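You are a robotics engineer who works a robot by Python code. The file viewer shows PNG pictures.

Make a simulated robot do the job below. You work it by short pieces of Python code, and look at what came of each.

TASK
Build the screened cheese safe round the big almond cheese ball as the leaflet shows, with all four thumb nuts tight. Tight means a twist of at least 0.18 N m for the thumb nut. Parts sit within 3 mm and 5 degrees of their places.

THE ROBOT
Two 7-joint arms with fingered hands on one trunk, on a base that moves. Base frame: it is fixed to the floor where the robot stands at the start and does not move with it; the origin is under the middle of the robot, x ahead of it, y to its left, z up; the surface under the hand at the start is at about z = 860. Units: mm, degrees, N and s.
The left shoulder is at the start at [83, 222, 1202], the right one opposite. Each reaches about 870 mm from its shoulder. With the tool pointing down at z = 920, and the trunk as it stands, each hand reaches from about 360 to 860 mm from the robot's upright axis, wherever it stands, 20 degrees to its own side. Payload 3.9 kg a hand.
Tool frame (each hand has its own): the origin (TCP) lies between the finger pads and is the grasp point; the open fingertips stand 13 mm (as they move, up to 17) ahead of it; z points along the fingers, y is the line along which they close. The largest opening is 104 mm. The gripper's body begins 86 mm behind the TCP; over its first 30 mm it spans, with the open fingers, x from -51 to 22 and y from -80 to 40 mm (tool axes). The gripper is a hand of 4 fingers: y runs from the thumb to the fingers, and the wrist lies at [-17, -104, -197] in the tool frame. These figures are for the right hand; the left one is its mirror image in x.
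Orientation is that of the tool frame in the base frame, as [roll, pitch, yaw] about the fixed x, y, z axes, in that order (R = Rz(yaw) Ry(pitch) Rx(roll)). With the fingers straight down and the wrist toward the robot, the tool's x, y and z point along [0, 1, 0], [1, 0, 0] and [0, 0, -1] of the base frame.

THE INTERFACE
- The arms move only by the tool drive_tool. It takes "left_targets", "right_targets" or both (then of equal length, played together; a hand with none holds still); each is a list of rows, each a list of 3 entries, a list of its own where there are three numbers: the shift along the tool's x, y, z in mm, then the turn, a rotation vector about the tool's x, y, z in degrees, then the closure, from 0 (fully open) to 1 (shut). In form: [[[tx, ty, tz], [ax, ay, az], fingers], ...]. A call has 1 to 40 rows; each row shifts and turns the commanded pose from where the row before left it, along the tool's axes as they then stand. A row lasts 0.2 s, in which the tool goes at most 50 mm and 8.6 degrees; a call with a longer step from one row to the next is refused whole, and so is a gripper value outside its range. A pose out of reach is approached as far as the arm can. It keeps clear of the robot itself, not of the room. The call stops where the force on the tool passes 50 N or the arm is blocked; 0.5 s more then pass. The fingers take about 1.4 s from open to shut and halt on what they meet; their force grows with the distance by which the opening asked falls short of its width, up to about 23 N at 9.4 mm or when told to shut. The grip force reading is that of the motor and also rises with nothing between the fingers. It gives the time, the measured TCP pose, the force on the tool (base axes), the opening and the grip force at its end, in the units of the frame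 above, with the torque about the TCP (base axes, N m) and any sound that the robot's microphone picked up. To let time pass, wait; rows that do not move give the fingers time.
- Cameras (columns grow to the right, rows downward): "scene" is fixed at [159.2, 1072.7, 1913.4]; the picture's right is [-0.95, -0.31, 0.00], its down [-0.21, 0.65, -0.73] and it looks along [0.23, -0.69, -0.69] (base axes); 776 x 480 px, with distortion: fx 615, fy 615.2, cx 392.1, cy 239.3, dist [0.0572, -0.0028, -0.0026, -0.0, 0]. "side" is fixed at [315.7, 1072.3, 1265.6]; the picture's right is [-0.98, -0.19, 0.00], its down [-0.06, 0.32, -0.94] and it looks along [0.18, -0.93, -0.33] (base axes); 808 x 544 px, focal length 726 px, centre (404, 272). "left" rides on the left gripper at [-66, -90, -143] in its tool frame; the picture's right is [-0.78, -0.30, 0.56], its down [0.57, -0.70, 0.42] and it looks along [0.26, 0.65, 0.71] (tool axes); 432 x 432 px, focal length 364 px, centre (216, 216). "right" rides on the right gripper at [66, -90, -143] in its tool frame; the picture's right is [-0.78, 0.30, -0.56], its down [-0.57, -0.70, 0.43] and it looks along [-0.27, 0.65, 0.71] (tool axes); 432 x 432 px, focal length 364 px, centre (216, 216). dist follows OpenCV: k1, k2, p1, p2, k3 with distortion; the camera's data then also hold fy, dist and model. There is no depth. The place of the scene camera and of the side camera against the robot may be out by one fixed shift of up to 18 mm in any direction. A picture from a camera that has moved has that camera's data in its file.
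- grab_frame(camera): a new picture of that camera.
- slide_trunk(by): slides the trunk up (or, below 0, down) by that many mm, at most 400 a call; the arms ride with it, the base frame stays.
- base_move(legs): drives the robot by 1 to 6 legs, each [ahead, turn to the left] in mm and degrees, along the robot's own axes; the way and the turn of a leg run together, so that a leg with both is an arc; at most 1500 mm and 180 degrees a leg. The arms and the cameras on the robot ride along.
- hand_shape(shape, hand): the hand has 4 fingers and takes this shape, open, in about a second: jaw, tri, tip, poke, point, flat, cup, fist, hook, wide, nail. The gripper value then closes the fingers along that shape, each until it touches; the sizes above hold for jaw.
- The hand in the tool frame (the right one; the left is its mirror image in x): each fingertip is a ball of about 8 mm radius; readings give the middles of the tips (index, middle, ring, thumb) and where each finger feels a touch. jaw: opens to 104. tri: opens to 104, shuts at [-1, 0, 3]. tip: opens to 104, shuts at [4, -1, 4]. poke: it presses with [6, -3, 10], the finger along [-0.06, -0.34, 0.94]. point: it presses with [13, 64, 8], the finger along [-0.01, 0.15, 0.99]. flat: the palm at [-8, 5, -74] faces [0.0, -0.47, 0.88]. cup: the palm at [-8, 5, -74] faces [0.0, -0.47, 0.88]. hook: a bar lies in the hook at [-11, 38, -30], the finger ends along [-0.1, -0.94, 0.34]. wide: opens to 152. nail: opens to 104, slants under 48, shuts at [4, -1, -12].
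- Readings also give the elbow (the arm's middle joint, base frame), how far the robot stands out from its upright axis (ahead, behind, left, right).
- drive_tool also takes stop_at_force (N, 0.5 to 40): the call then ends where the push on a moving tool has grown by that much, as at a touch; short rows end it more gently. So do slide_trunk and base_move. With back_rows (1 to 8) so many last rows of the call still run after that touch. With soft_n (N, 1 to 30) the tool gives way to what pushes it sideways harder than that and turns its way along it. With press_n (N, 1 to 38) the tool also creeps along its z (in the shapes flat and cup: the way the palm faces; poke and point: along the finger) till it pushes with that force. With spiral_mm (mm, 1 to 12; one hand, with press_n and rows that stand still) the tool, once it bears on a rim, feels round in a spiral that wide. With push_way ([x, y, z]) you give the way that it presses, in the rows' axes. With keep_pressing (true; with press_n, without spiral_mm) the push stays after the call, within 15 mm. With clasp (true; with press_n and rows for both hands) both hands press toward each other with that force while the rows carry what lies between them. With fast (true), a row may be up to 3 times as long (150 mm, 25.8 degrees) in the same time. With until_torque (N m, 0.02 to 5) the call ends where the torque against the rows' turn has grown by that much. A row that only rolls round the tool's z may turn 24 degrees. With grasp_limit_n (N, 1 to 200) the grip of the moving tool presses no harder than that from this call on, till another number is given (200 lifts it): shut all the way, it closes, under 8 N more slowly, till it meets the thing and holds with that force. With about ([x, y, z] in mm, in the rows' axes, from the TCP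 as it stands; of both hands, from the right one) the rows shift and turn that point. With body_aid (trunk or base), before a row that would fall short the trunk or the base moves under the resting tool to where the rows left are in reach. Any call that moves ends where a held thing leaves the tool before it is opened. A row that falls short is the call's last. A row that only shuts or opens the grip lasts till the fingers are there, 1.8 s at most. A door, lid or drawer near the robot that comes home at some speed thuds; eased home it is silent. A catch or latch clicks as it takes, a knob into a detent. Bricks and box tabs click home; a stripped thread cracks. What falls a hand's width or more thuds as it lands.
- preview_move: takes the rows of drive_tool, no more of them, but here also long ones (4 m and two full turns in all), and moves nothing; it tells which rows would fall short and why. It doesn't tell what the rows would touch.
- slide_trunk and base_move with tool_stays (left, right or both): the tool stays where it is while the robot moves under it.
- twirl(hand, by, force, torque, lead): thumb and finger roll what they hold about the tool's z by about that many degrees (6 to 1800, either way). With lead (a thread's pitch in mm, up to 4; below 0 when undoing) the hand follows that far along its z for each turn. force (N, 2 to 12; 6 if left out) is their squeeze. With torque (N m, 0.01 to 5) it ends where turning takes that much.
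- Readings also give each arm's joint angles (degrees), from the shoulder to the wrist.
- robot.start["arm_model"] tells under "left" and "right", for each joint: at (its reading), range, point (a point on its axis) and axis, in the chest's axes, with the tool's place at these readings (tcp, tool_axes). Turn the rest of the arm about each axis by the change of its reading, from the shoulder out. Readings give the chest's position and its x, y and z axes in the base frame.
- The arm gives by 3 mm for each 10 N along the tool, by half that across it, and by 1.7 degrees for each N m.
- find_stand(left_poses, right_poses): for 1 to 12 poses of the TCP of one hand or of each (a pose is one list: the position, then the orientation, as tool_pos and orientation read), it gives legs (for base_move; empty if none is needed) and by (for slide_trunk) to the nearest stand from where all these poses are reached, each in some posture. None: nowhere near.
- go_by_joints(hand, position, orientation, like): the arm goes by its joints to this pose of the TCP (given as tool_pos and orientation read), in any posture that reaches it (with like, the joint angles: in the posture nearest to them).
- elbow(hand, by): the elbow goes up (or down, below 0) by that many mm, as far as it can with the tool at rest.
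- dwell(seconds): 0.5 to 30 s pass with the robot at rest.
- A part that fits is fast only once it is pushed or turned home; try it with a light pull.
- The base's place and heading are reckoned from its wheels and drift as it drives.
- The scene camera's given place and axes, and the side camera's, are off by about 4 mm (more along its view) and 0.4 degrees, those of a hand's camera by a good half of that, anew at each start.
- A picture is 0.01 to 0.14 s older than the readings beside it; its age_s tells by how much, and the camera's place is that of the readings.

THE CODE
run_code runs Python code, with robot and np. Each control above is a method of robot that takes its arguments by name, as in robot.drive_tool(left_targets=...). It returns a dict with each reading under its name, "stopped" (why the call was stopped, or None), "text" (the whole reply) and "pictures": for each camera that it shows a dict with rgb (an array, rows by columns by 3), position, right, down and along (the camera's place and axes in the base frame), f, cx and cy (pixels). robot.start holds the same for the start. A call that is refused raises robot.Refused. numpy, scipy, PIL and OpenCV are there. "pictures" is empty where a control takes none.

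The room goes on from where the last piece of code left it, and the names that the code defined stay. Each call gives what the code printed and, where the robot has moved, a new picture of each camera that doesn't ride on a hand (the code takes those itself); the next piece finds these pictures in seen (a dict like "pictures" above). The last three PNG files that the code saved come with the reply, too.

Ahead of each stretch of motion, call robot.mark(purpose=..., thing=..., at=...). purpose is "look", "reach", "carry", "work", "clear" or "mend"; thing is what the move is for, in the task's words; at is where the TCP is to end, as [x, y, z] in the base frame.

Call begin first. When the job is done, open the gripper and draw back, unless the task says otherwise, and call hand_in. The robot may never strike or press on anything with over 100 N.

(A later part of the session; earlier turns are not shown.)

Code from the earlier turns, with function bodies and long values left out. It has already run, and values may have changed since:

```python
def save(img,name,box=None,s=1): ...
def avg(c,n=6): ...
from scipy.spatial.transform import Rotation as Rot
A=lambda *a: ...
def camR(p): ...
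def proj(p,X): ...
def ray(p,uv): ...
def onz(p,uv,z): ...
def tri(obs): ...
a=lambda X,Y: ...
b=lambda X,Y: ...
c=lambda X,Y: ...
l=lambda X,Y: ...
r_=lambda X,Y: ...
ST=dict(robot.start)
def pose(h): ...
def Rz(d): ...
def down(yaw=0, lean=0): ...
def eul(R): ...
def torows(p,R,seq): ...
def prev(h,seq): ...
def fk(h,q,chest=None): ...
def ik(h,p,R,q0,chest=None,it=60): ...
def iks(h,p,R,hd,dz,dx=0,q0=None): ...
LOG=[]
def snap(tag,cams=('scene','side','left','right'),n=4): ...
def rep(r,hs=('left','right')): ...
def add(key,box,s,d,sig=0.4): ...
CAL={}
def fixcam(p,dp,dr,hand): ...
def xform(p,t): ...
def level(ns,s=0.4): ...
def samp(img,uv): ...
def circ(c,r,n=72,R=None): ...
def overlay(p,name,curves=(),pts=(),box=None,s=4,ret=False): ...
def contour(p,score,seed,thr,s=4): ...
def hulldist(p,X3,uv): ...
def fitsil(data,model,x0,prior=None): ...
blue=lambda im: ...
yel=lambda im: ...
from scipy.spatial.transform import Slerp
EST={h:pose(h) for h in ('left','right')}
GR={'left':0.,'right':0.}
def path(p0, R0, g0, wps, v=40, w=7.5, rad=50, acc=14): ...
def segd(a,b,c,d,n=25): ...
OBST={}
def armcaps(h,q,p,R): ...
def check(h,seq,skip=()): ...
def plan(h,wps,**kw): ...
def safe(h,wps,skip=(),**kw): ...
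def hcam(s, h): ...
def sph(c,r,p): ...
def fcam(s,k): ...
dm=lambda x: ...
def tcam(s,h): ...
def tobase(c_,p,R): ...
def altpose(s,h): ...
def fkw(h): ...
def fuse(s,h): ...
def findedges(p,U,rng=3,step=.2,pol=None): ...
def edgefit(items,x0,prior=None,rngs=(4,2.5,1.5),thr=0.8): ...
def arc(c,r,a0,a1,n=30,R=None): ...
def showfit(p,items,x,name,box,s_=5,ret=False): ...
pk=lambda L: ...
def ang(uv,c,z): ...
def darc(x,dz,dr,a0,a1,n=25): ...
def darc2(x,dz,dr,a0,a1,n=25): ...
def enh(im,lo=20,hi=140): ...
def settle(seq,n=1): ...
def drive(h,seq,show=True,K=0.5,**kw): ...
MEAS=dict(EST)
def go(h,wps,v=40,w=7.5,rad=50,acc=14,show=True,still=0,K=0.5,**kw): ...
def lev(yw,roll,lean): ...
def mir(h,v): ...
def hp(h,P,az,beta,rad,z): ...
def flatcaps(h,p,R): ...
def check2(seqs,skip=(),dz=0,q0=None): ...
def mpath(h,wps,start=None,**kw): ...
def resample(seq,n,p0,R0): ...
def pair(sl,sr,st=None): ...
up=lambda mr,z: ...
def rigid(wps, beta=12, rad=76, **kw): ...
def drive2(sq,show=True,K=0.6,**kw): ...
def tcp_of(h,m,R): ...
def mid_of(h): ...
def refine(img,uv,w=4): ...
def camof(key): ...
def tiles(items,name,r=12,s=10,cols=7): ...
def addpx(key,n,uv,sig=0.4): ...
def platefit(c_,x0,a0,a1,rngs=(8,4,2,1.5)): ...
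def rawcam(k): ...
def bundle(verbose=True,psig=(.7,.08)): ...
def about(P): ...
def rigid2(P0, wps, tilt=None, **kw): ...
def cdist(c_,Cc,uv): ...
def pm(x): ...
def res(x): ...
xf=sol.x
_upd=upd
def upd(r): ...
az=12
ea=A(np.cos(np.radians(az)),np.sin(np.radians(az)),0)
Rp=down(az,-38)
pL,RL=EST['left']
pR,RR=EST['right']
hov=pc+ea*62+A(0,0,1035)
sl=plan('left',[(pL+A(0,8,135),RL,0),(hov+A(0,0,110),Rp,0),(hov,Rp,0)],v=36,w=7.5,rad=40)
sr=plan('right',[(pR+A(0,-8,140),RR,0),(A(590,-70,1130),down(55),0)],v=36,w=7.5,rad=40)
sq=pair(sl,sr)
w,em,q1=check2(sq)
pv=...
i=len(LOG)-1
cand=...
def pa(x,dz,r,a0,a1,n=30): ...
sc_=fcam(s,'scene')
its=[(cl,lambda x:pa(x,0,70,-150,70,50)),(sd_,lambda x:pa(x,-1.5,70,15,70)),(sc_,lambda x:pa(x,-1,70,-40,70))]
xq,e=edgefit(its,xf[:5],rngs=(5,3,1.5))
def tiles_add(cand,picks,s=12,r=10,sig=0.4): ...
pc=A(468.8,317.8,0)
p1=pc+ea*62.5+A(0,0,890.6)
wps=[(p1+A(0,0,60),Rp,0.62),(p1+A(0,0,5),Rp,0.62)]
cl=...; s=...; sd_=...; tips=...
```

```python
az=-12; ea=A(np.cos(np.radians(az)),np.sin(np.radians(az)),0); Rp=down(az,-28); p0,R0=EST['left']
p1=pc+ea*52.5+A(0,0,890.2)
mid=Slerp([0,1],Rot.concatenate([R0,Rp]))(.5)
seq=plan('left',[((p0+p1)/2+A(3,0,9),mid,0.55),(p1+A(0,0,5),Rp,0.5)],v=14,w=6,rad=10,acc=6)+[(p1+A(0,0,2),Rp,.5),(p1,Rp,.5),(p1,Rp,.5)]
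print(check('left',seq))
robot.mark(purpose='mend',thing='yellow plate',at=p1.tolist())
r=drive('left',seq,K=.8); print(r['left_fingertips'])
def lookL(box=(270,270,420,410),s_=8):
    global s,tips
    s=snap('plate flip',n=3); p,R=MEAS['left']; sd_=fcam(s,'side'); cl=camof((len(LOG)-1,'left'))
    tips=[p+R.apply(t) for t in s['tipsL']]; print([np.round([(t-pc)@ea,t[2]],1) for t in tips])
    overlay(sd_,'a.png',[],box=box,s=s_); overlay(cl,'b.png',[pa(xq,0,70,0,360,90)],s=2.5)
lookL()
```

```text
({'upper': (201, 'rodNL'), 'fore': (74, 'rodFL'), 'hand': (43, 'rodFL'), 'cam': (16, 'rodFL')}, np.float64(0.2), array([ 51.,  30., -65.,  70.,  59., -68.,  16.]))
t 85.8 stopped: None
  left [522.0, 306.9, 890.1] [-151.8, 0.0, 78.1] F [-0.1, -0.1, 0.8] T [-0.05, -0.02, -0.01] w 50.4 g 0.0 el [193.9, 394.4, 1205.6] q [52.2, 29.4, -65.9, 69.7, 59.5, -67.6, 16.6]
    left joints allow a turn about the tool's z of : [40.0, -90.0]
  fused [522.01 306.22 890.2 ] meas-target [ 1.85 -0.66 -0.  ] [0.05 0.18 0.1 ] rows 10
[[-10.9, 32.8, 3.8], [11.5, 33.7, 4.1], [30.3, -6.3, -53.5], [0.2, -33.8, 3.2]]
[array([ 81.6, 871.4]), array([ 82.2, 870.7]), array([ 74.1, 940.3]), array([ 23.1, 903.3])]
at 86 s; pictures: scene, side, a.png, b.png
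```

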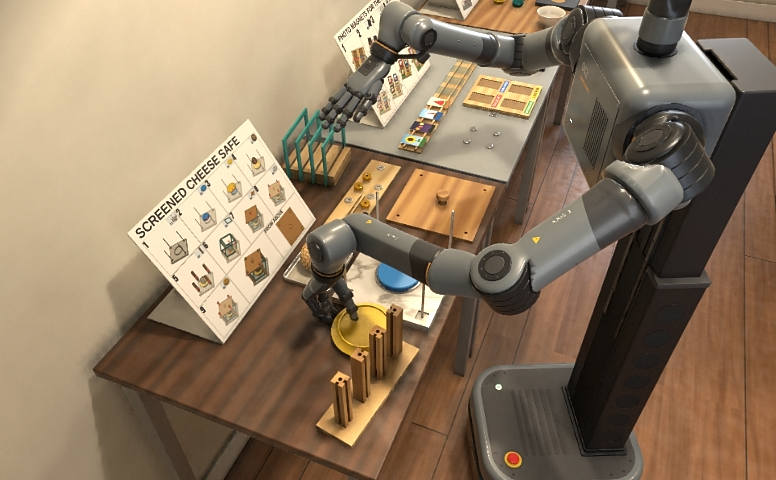

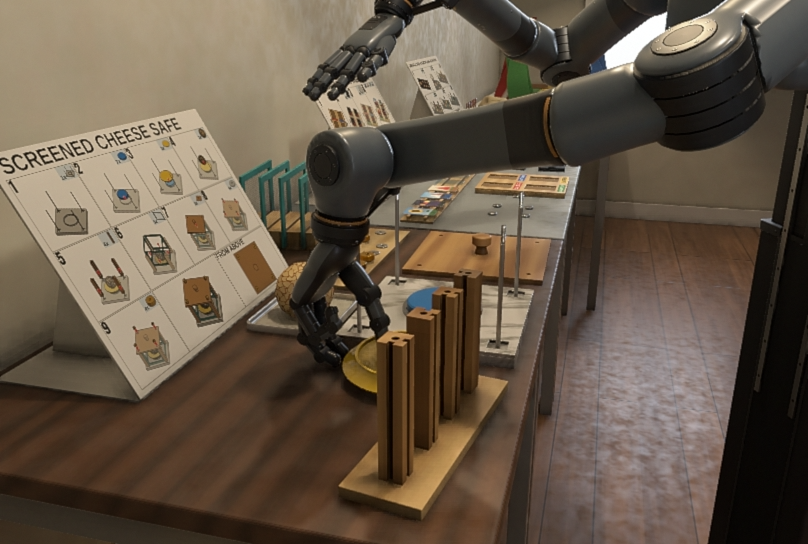

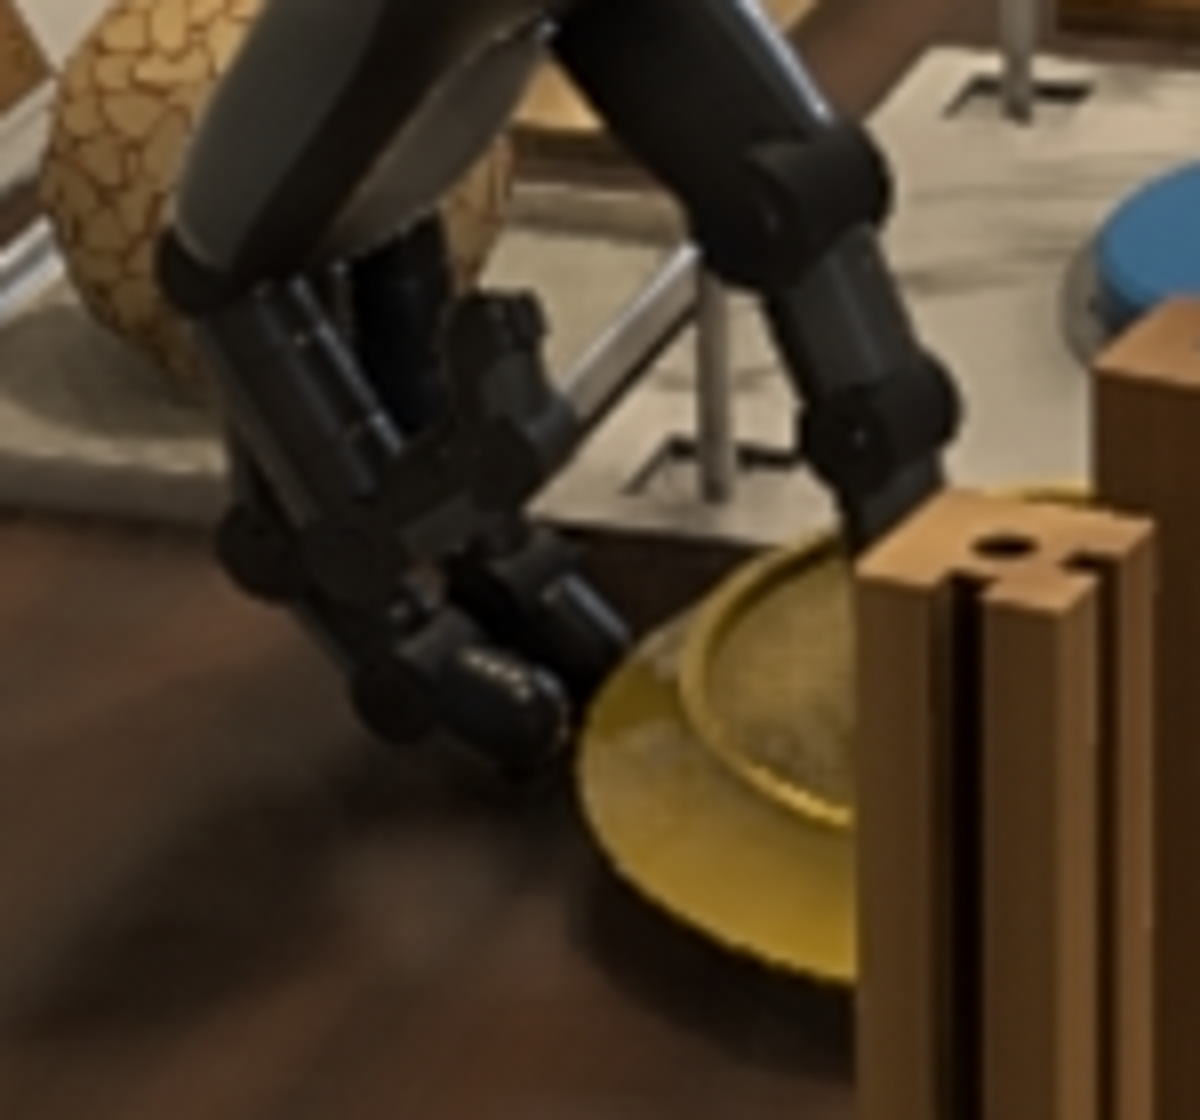

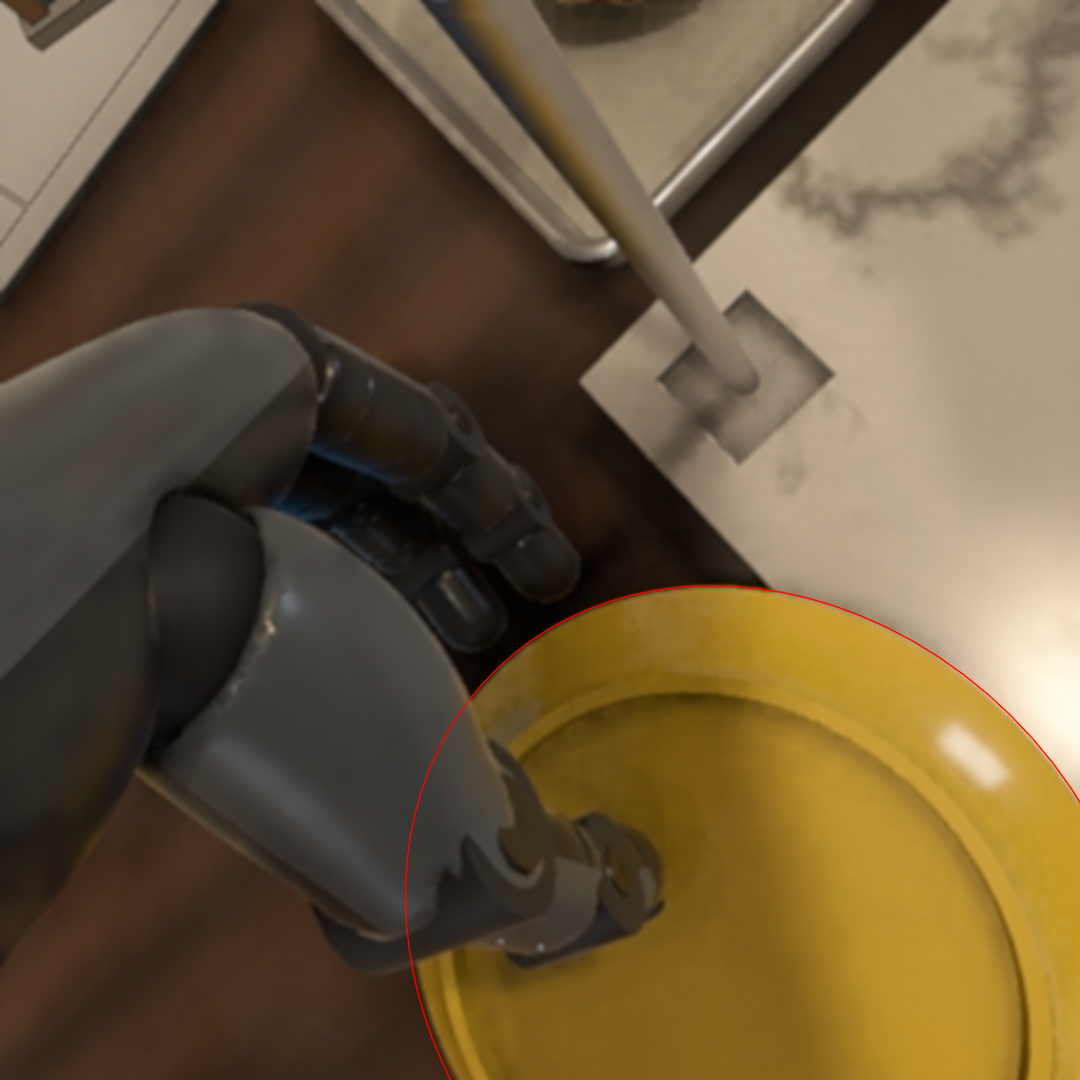

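```python
sc=avg('scene',4); sd=avg('side',4)
save(sc['rgb'],'c.png',box=(200,80,620,400),s=3)
lookL()
print(ST['left_fingertips'], EST['left'][0], eul(EST['left'][1]), GR)
print(OBST.keys())
```

```text
[array([ 81.6, 871.4]), array([ 82.2, 870.7]), array([ 74.1, 940.3]), array([ 23.1, 903.3])]
[[-10.9, 32.8, 3.8], [11.5, 33.7, 4.1], [30.3, -6.3, -53.5], [0.2, -33.8, 3.2]] [521.6 306.4 890.2] [-151.8536011262475, -0.01386021791381628, 78.0814783300848] {'left': 0.5, 'right': 0.0}
dict_keys(['rodFL', 'rodFR', 'rodNL', 'rodNR', 'post1', 'post2', 'post3', 'post4', 'scr1', 'scr2', 'scr3', 'scr4', 'leaf0.4', 'leaf0.6', 'leaf0.8', 'leaf1', 'ball'])
at 86 s; pictures: c.png, a.png, b.png
```

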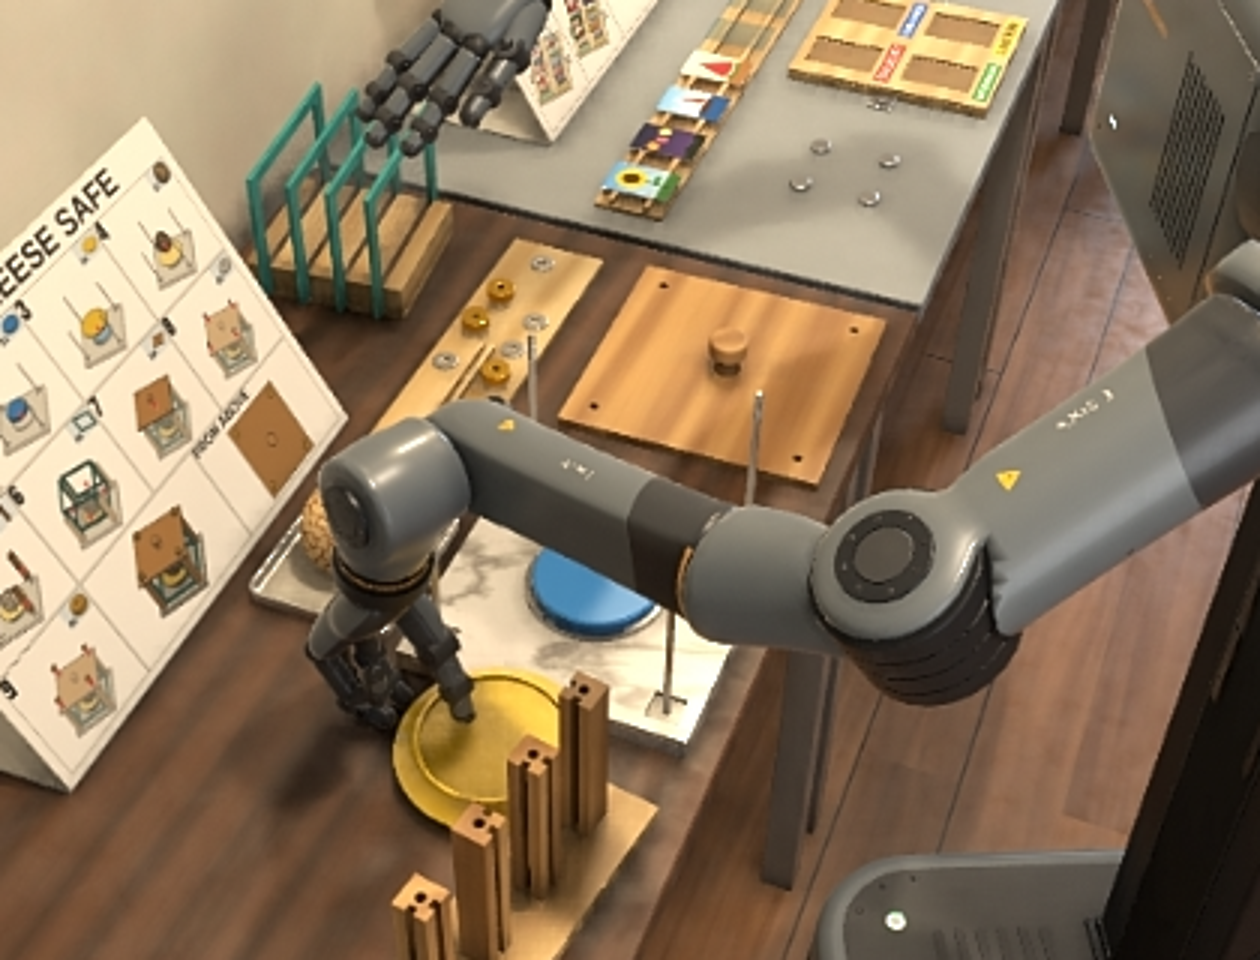

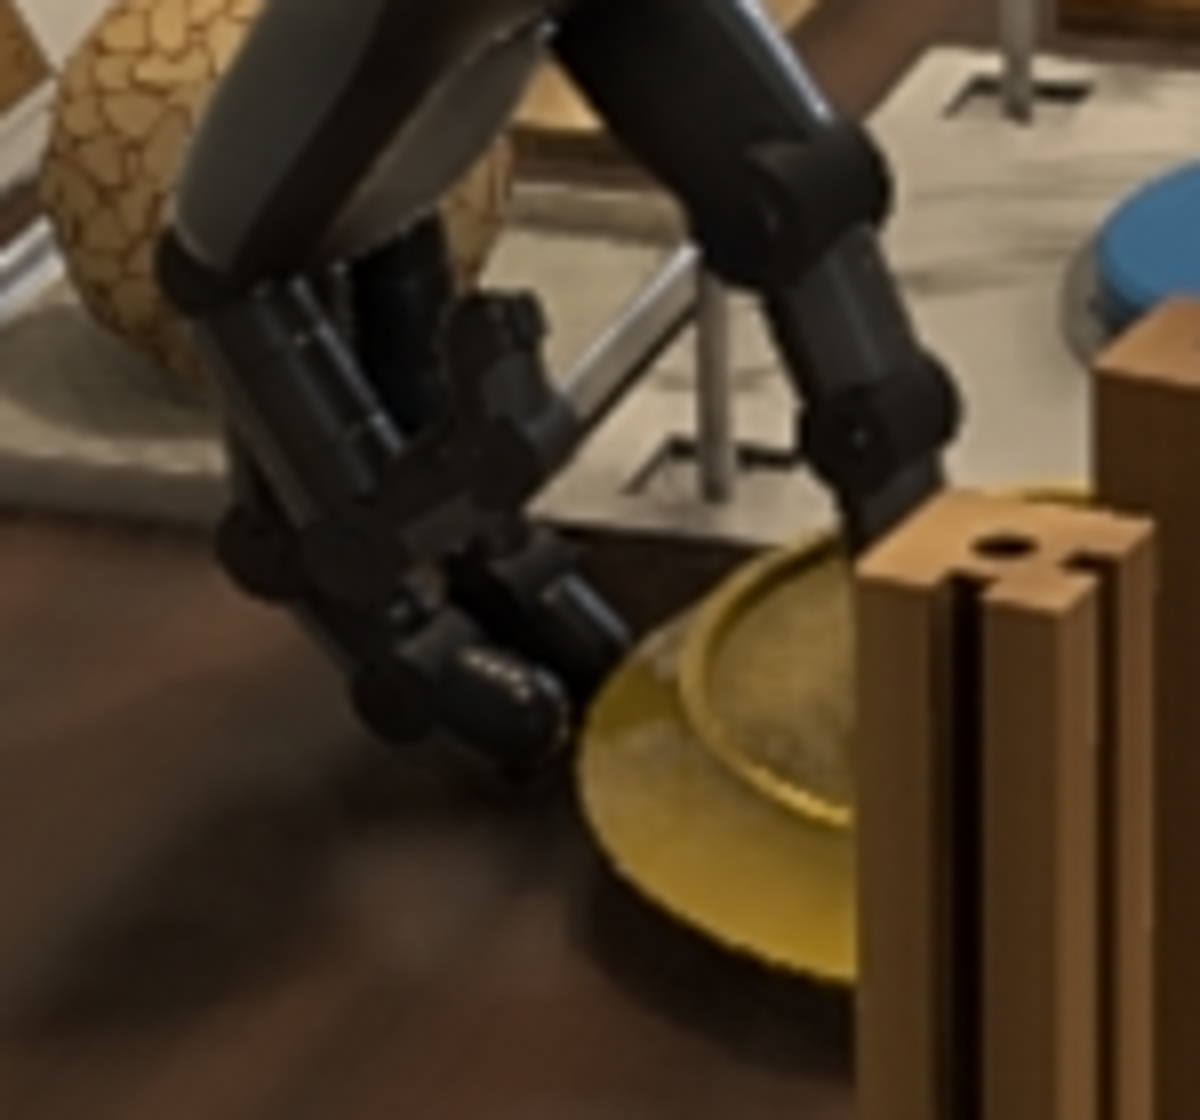

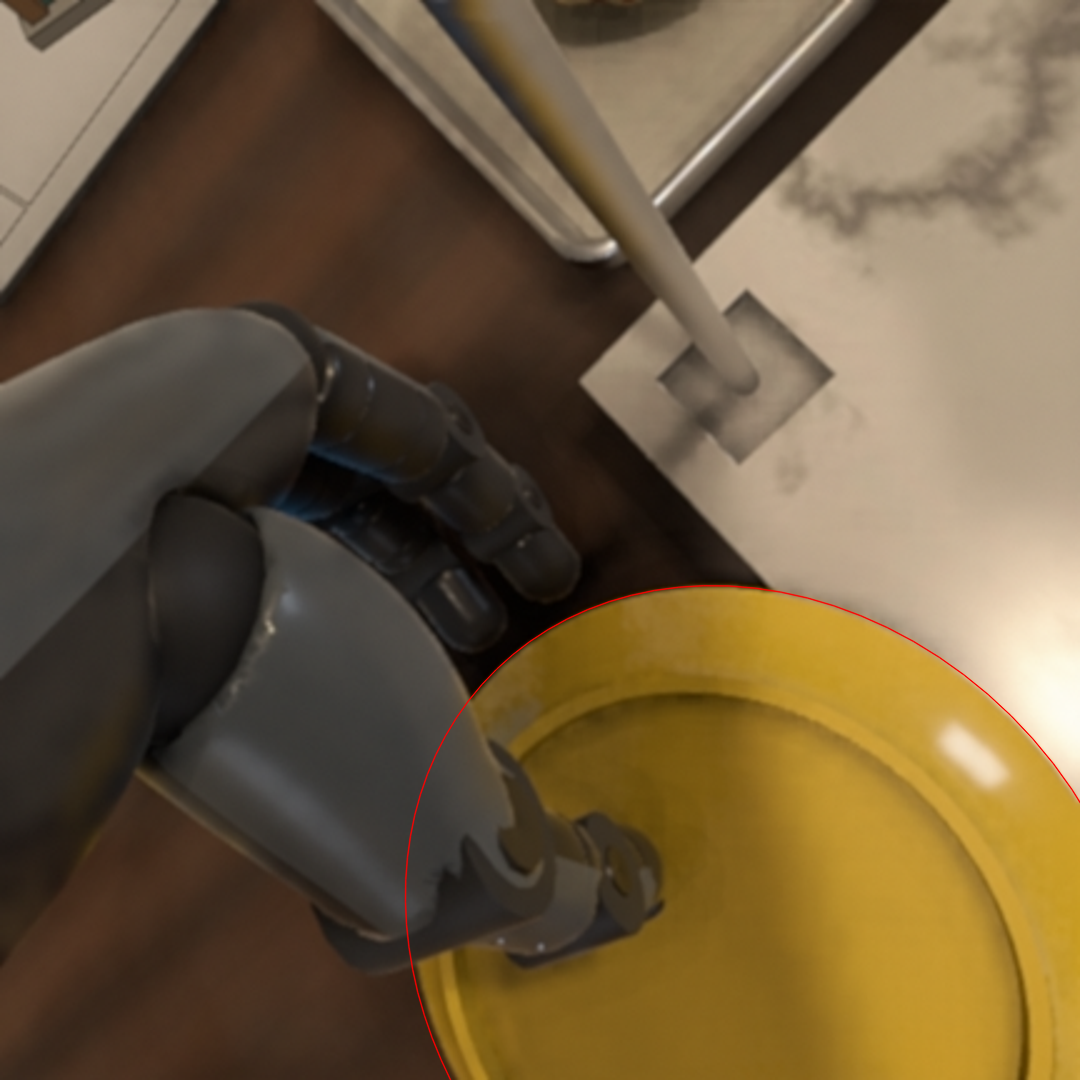

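```python
p0,R0=EST['left']
p1=p0+A([0,0,-1.5])-ea*4; p2=p0+A([0,0,-1.5])-ea*22
robot.mark(purpose='mend',thing='yellow plate',at=p2.round().tolist())
r=go('left',[(p1,Rp,.5),(p2,Rp,.5)],v=5,rad=1,acc=5,still=1,stop_at_force=7)
lookL()
```

```text
t 87.5 stopped: None
  left [500.2, 312.7, 889.5] [-151.8, 0.0, 78.1] F [0.7, 0.4, -1.1] T [0.02, 0.02, 0.01] w 51.5 g 0.1 el [174.2, 415.7, 1202.2] q [49.3, 33.7, -65.5, 76.7, 58.0, -68.2, 18.7]
    left_touch : [[-10.4, 29.1, -2.9], [10.8, 28.8, -1.3], None, None]
    left joints allow a turn about the tool's z of : [50.0, -100.0]
  fused [499.85 311.69 890.  ] meas-target [-0.27  0.76  1.3 ] [0.02 0.19 0.18] rows 7
[array([ 59.3, 870.4]), array([ 59.4, 870.5]), array([ 51.3, 940.1]), array([  0.3, 903.1])]
at 88 s; pictures: scene, side, a.png, b.png
```

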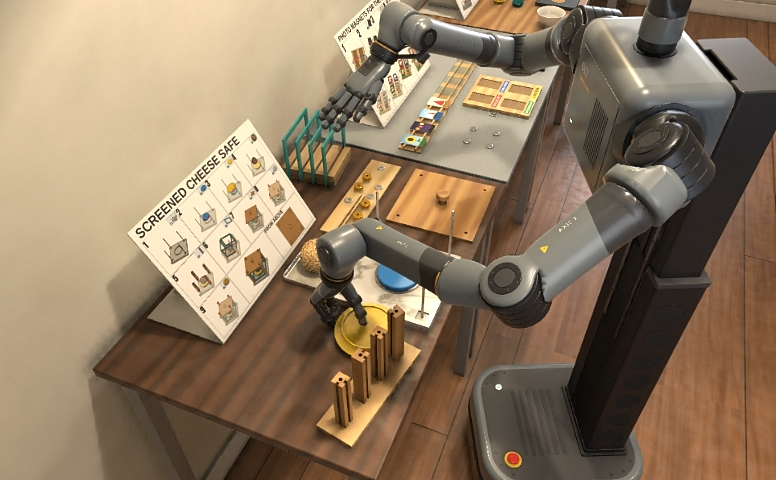

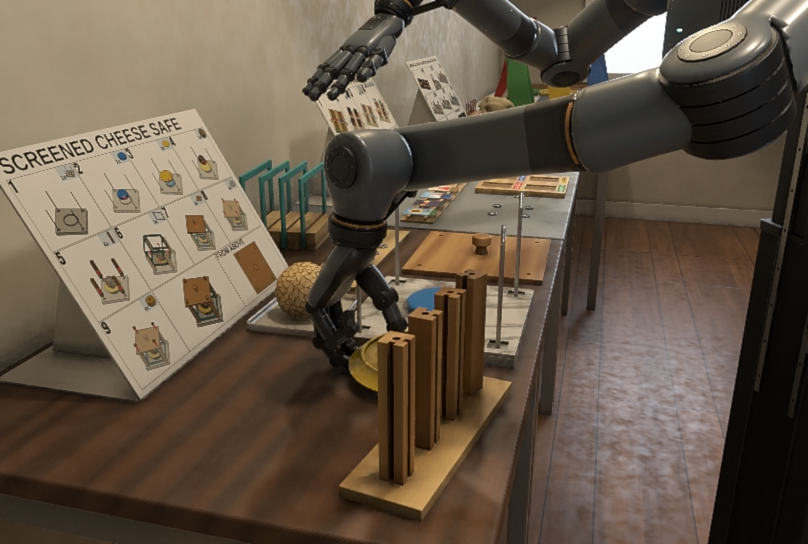

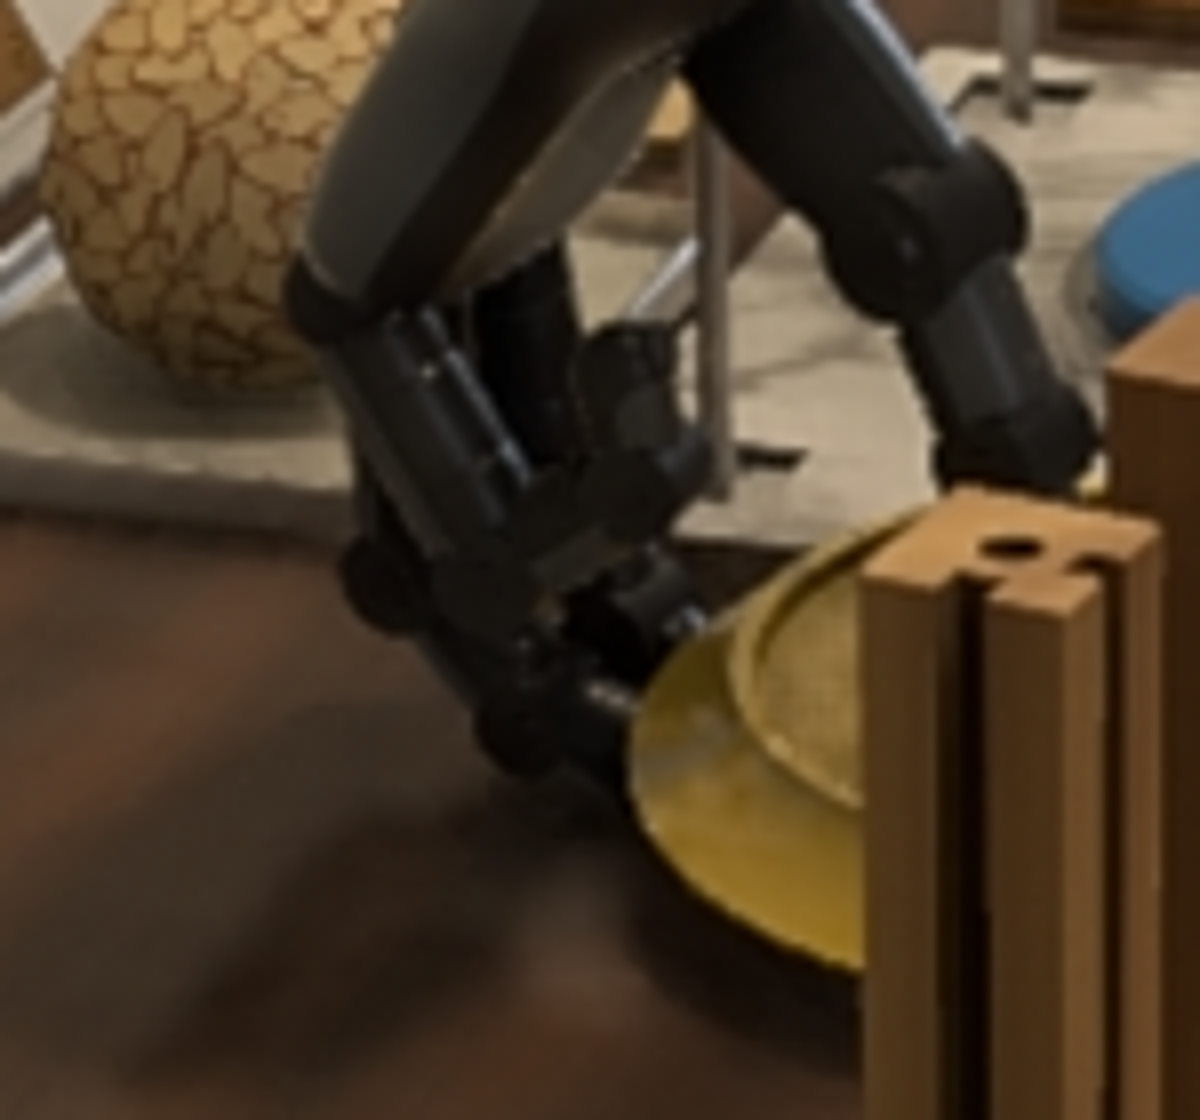

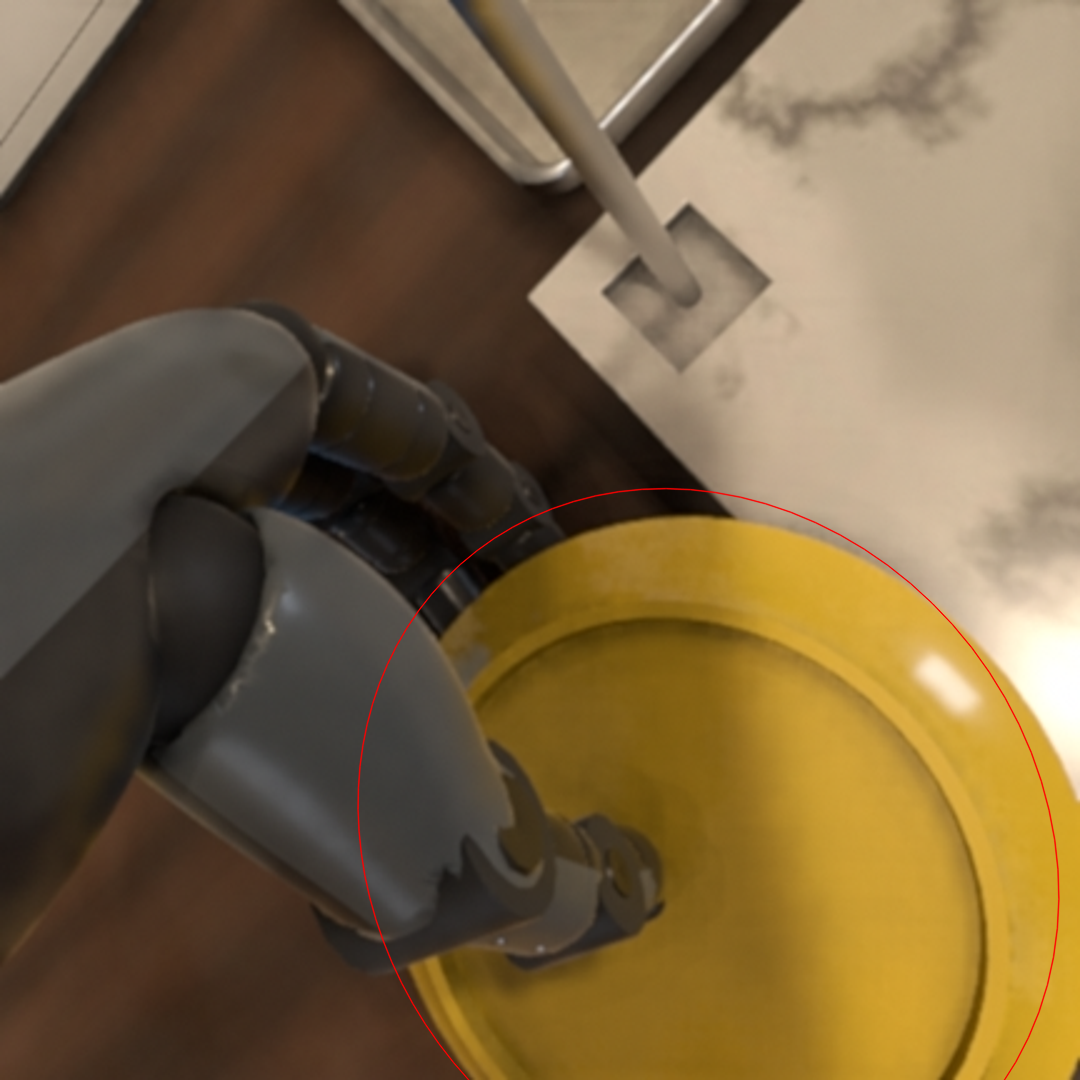

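```python
i=len(LOG)-1
sc=fcam(LOG[i],'scene')
overlay(sc,'c.png',[pa(xq,0,70,0,360,90)],box=(310,280,430,380),s=9)
save(LOG[i-1]['scene']['rgb'],'a.png',box=(310,280,430,380),s=9)
```

```text
at 88 s; pictures: c.png, a.png
```

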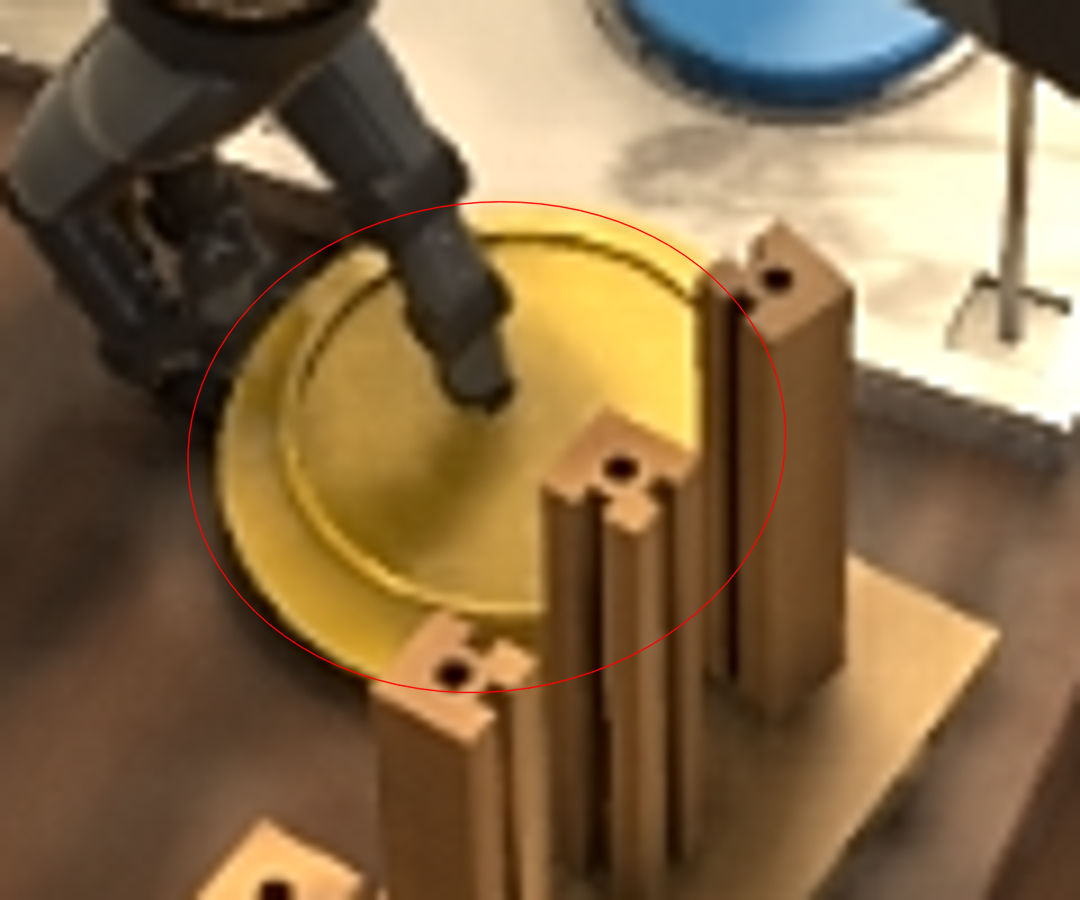

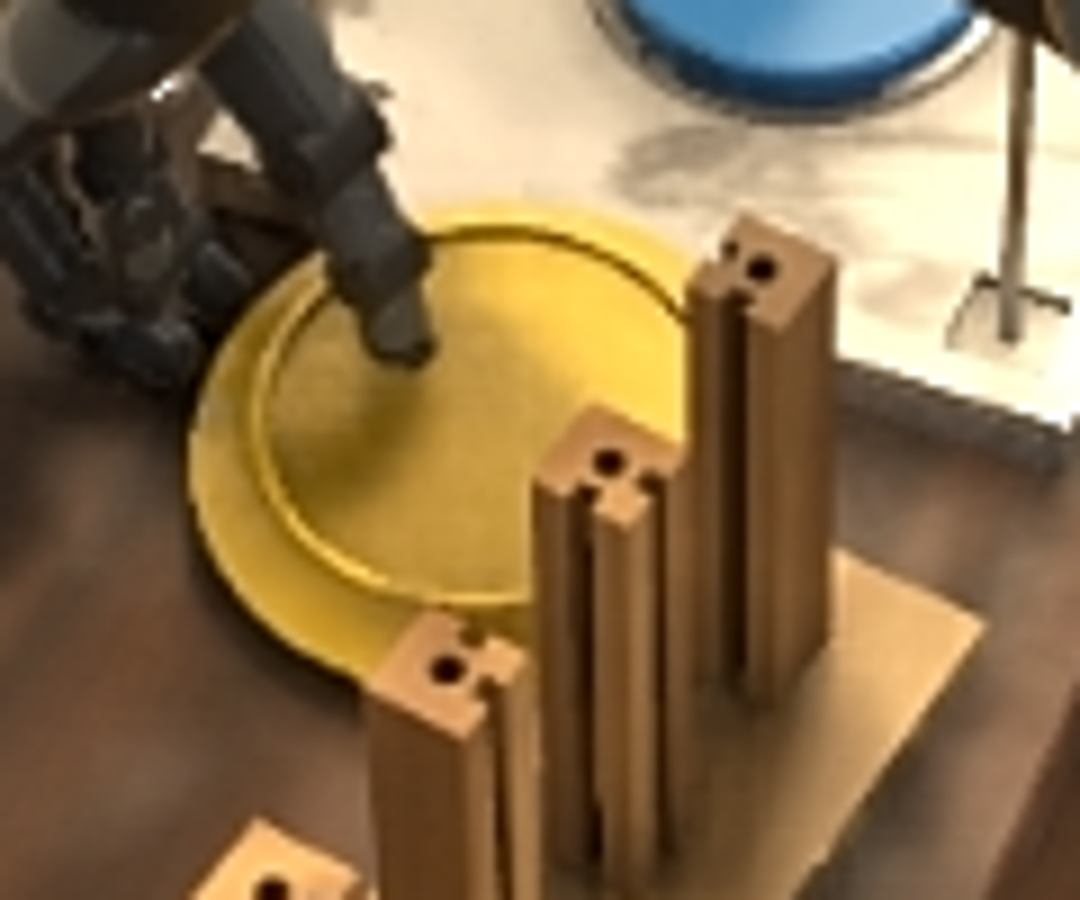

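```python
cl=camof((i,'left')); sd=fcam(LOG[i],'side')
x0=A([461.5,320,879.6,-2.8,0.7])
items=[(cl,lambda x:pa(x,0,70,-140,-5,50)),(cl,lambda x:pa(x,13,51.3,-130,-10,40)),(sc,lambda x:pa(x,0,70,10,85,30)),(sd,lambda x:pa(x,0,70,15,75,20))]
x1,e=edgefit(items,x0,prior=lambda x:A([(x[2]-879.6)/3,(x[3]+2.8)/3,(x[4]-.7)/3]))
print(x1,e,edgefit.sd)
overlay(cl,'b.png',[pa(x1,0,70,0,360,90),pa(x1,13,51.3,0,360,90)],pts=tips,s=2.5)
overlay(sc,'c.png',[pa(x1,0,70,0,360,90),pa(x1,13,51.3,0,360,90)],box=(310,280,430,380),s=9)
print([np.round([np.linalg.norm((t-x1[:3])[:2]),t[2]],1) for t in tips])
```

```text
[460.8 317.8 883.6  -6.1   4. ] 0.23637940454987255 [0.1 0.1 0.3 0.2 0.4]
[array([ 67.7, 870.4]), array([ 68.6, 870.5]), array([ 67.5, 940.1]), array([  8.5, 903.1])]
at 88 s; pictures: b.png, c.png
```

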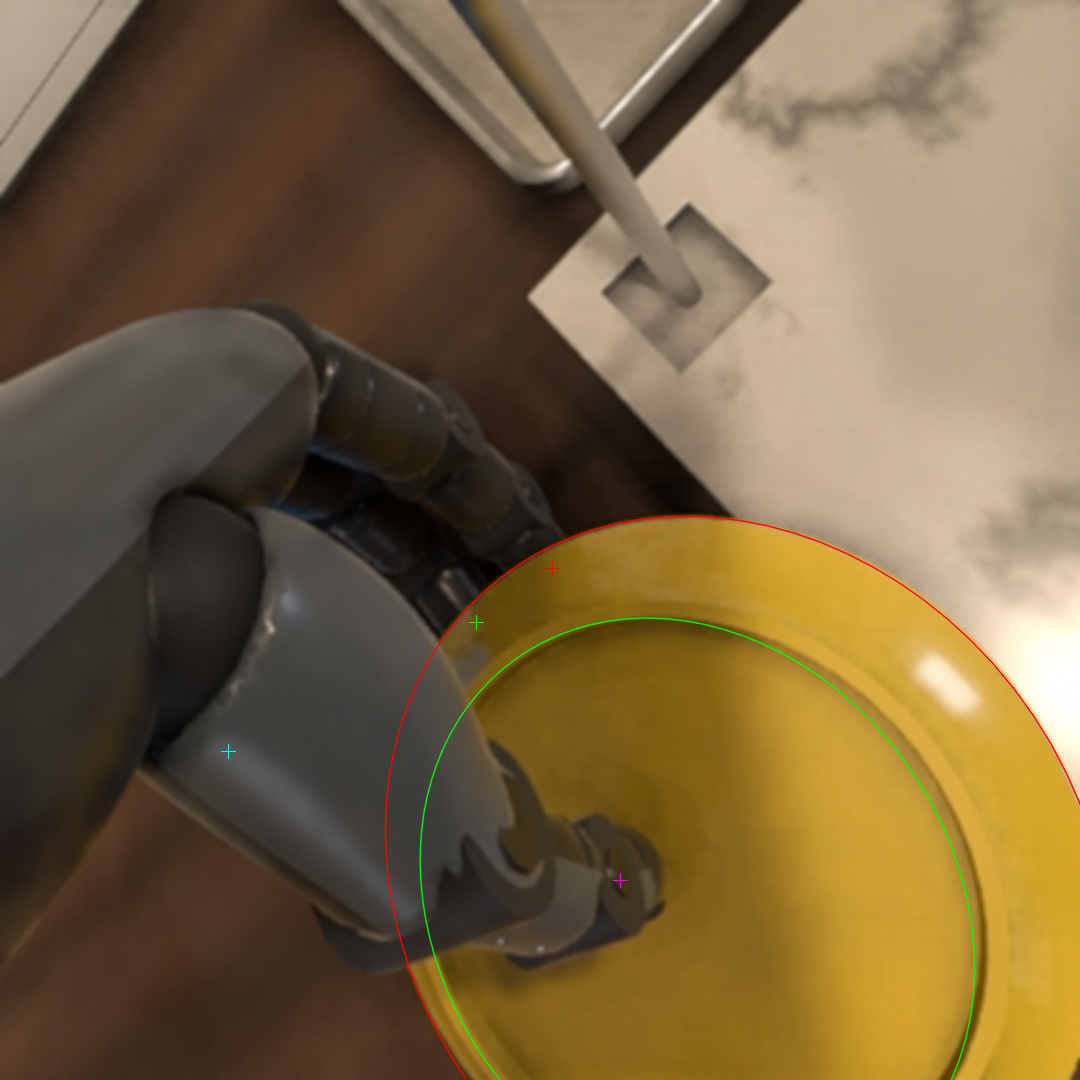

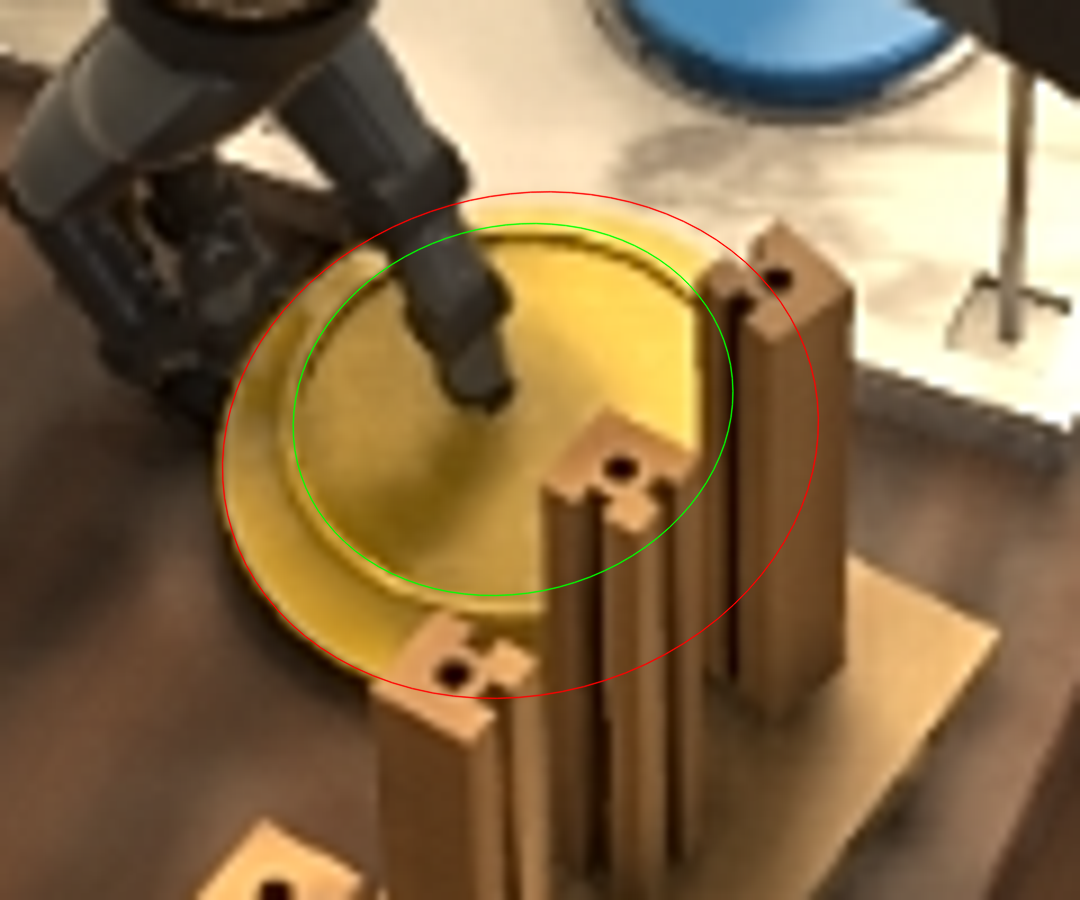

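```python
pc=A([461,318.,0])
p0,R0=EST['left']
dist=lambda g:104*(1-g)+14.5
F0=p0+Rp.apply([0,dist(.5)/2,4])
seq=[]
N=11
for k in range(1,N+1):
    u=k/N; u=(1-np.cos(np.pi*u))/2*.5+u*.5
    th=np.radians(2+15*u); g=.5+.27*u
    F=F0+A([0,0,33*u])-ea*(128*(np.cos(np.radians(2))-np.cos(th))+3.0*min(1,u*2))
    seq.append((F-Rp.apply([0,dist(g)/2,4]),Rp,g))
print(seq[-1][0],check('left',seq))
cam=lambda p,R,h='left':p+R.apply([-66 if h=='left' else 66,-90,-143])
print(cam(*seq[-1][:2]))
robot.mark(purpose='mend',thing='yellow plate',at=seq[-1][0].round().tolist())
r=drive('left',settle(seq,1),grasp_limit_n=5,K=0.3)
lookL()
```

```text
[503.8 310.5 915.8] ({'upper': (232, 'post4'), 'fore': (81, 'post4'), 'hand': (49, 'rodFL'), 'cam': (44, 'rodFL')}, np.float64(0.0), array([ 50.,  35., -64.,  80.,  59., -71.,  19.]))
[ 478.   248.5 1084.3]
t 90.4 stopped: None
  left [502.8, 309.5, 914.4] [-151.7, 0.0, 78.2] F [-0.2, -0.8, -0.9] T [0.01, 0.04, 0.02] w 24.0 g 2.4 el [176.9, 420.6, 1211.0] q [50.5, 35.0, -64.0, 79.7, 58.9, -71.2, 19.6]
    left_touch : [[-9.5, 18.8, -5.4], [10.9, 17.4, -4.1], None, [-0.7, -12.2, 7.3]]
    left joints allow a turn about the tool's z of : [50.0, -100.0]
  fused [502.77 309.19 914.82] meas-target [-1.01 -1.31 -0.94] [0.08 0.22 0.21] rows 12
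[array([ 58.7, 901.4]), array([ 58.3, 902.5]), array([ 67.5, 972.4]), array([ 26.4, 921.1])]
at 90 s; pictures: scene, side, a.png, b.png
```

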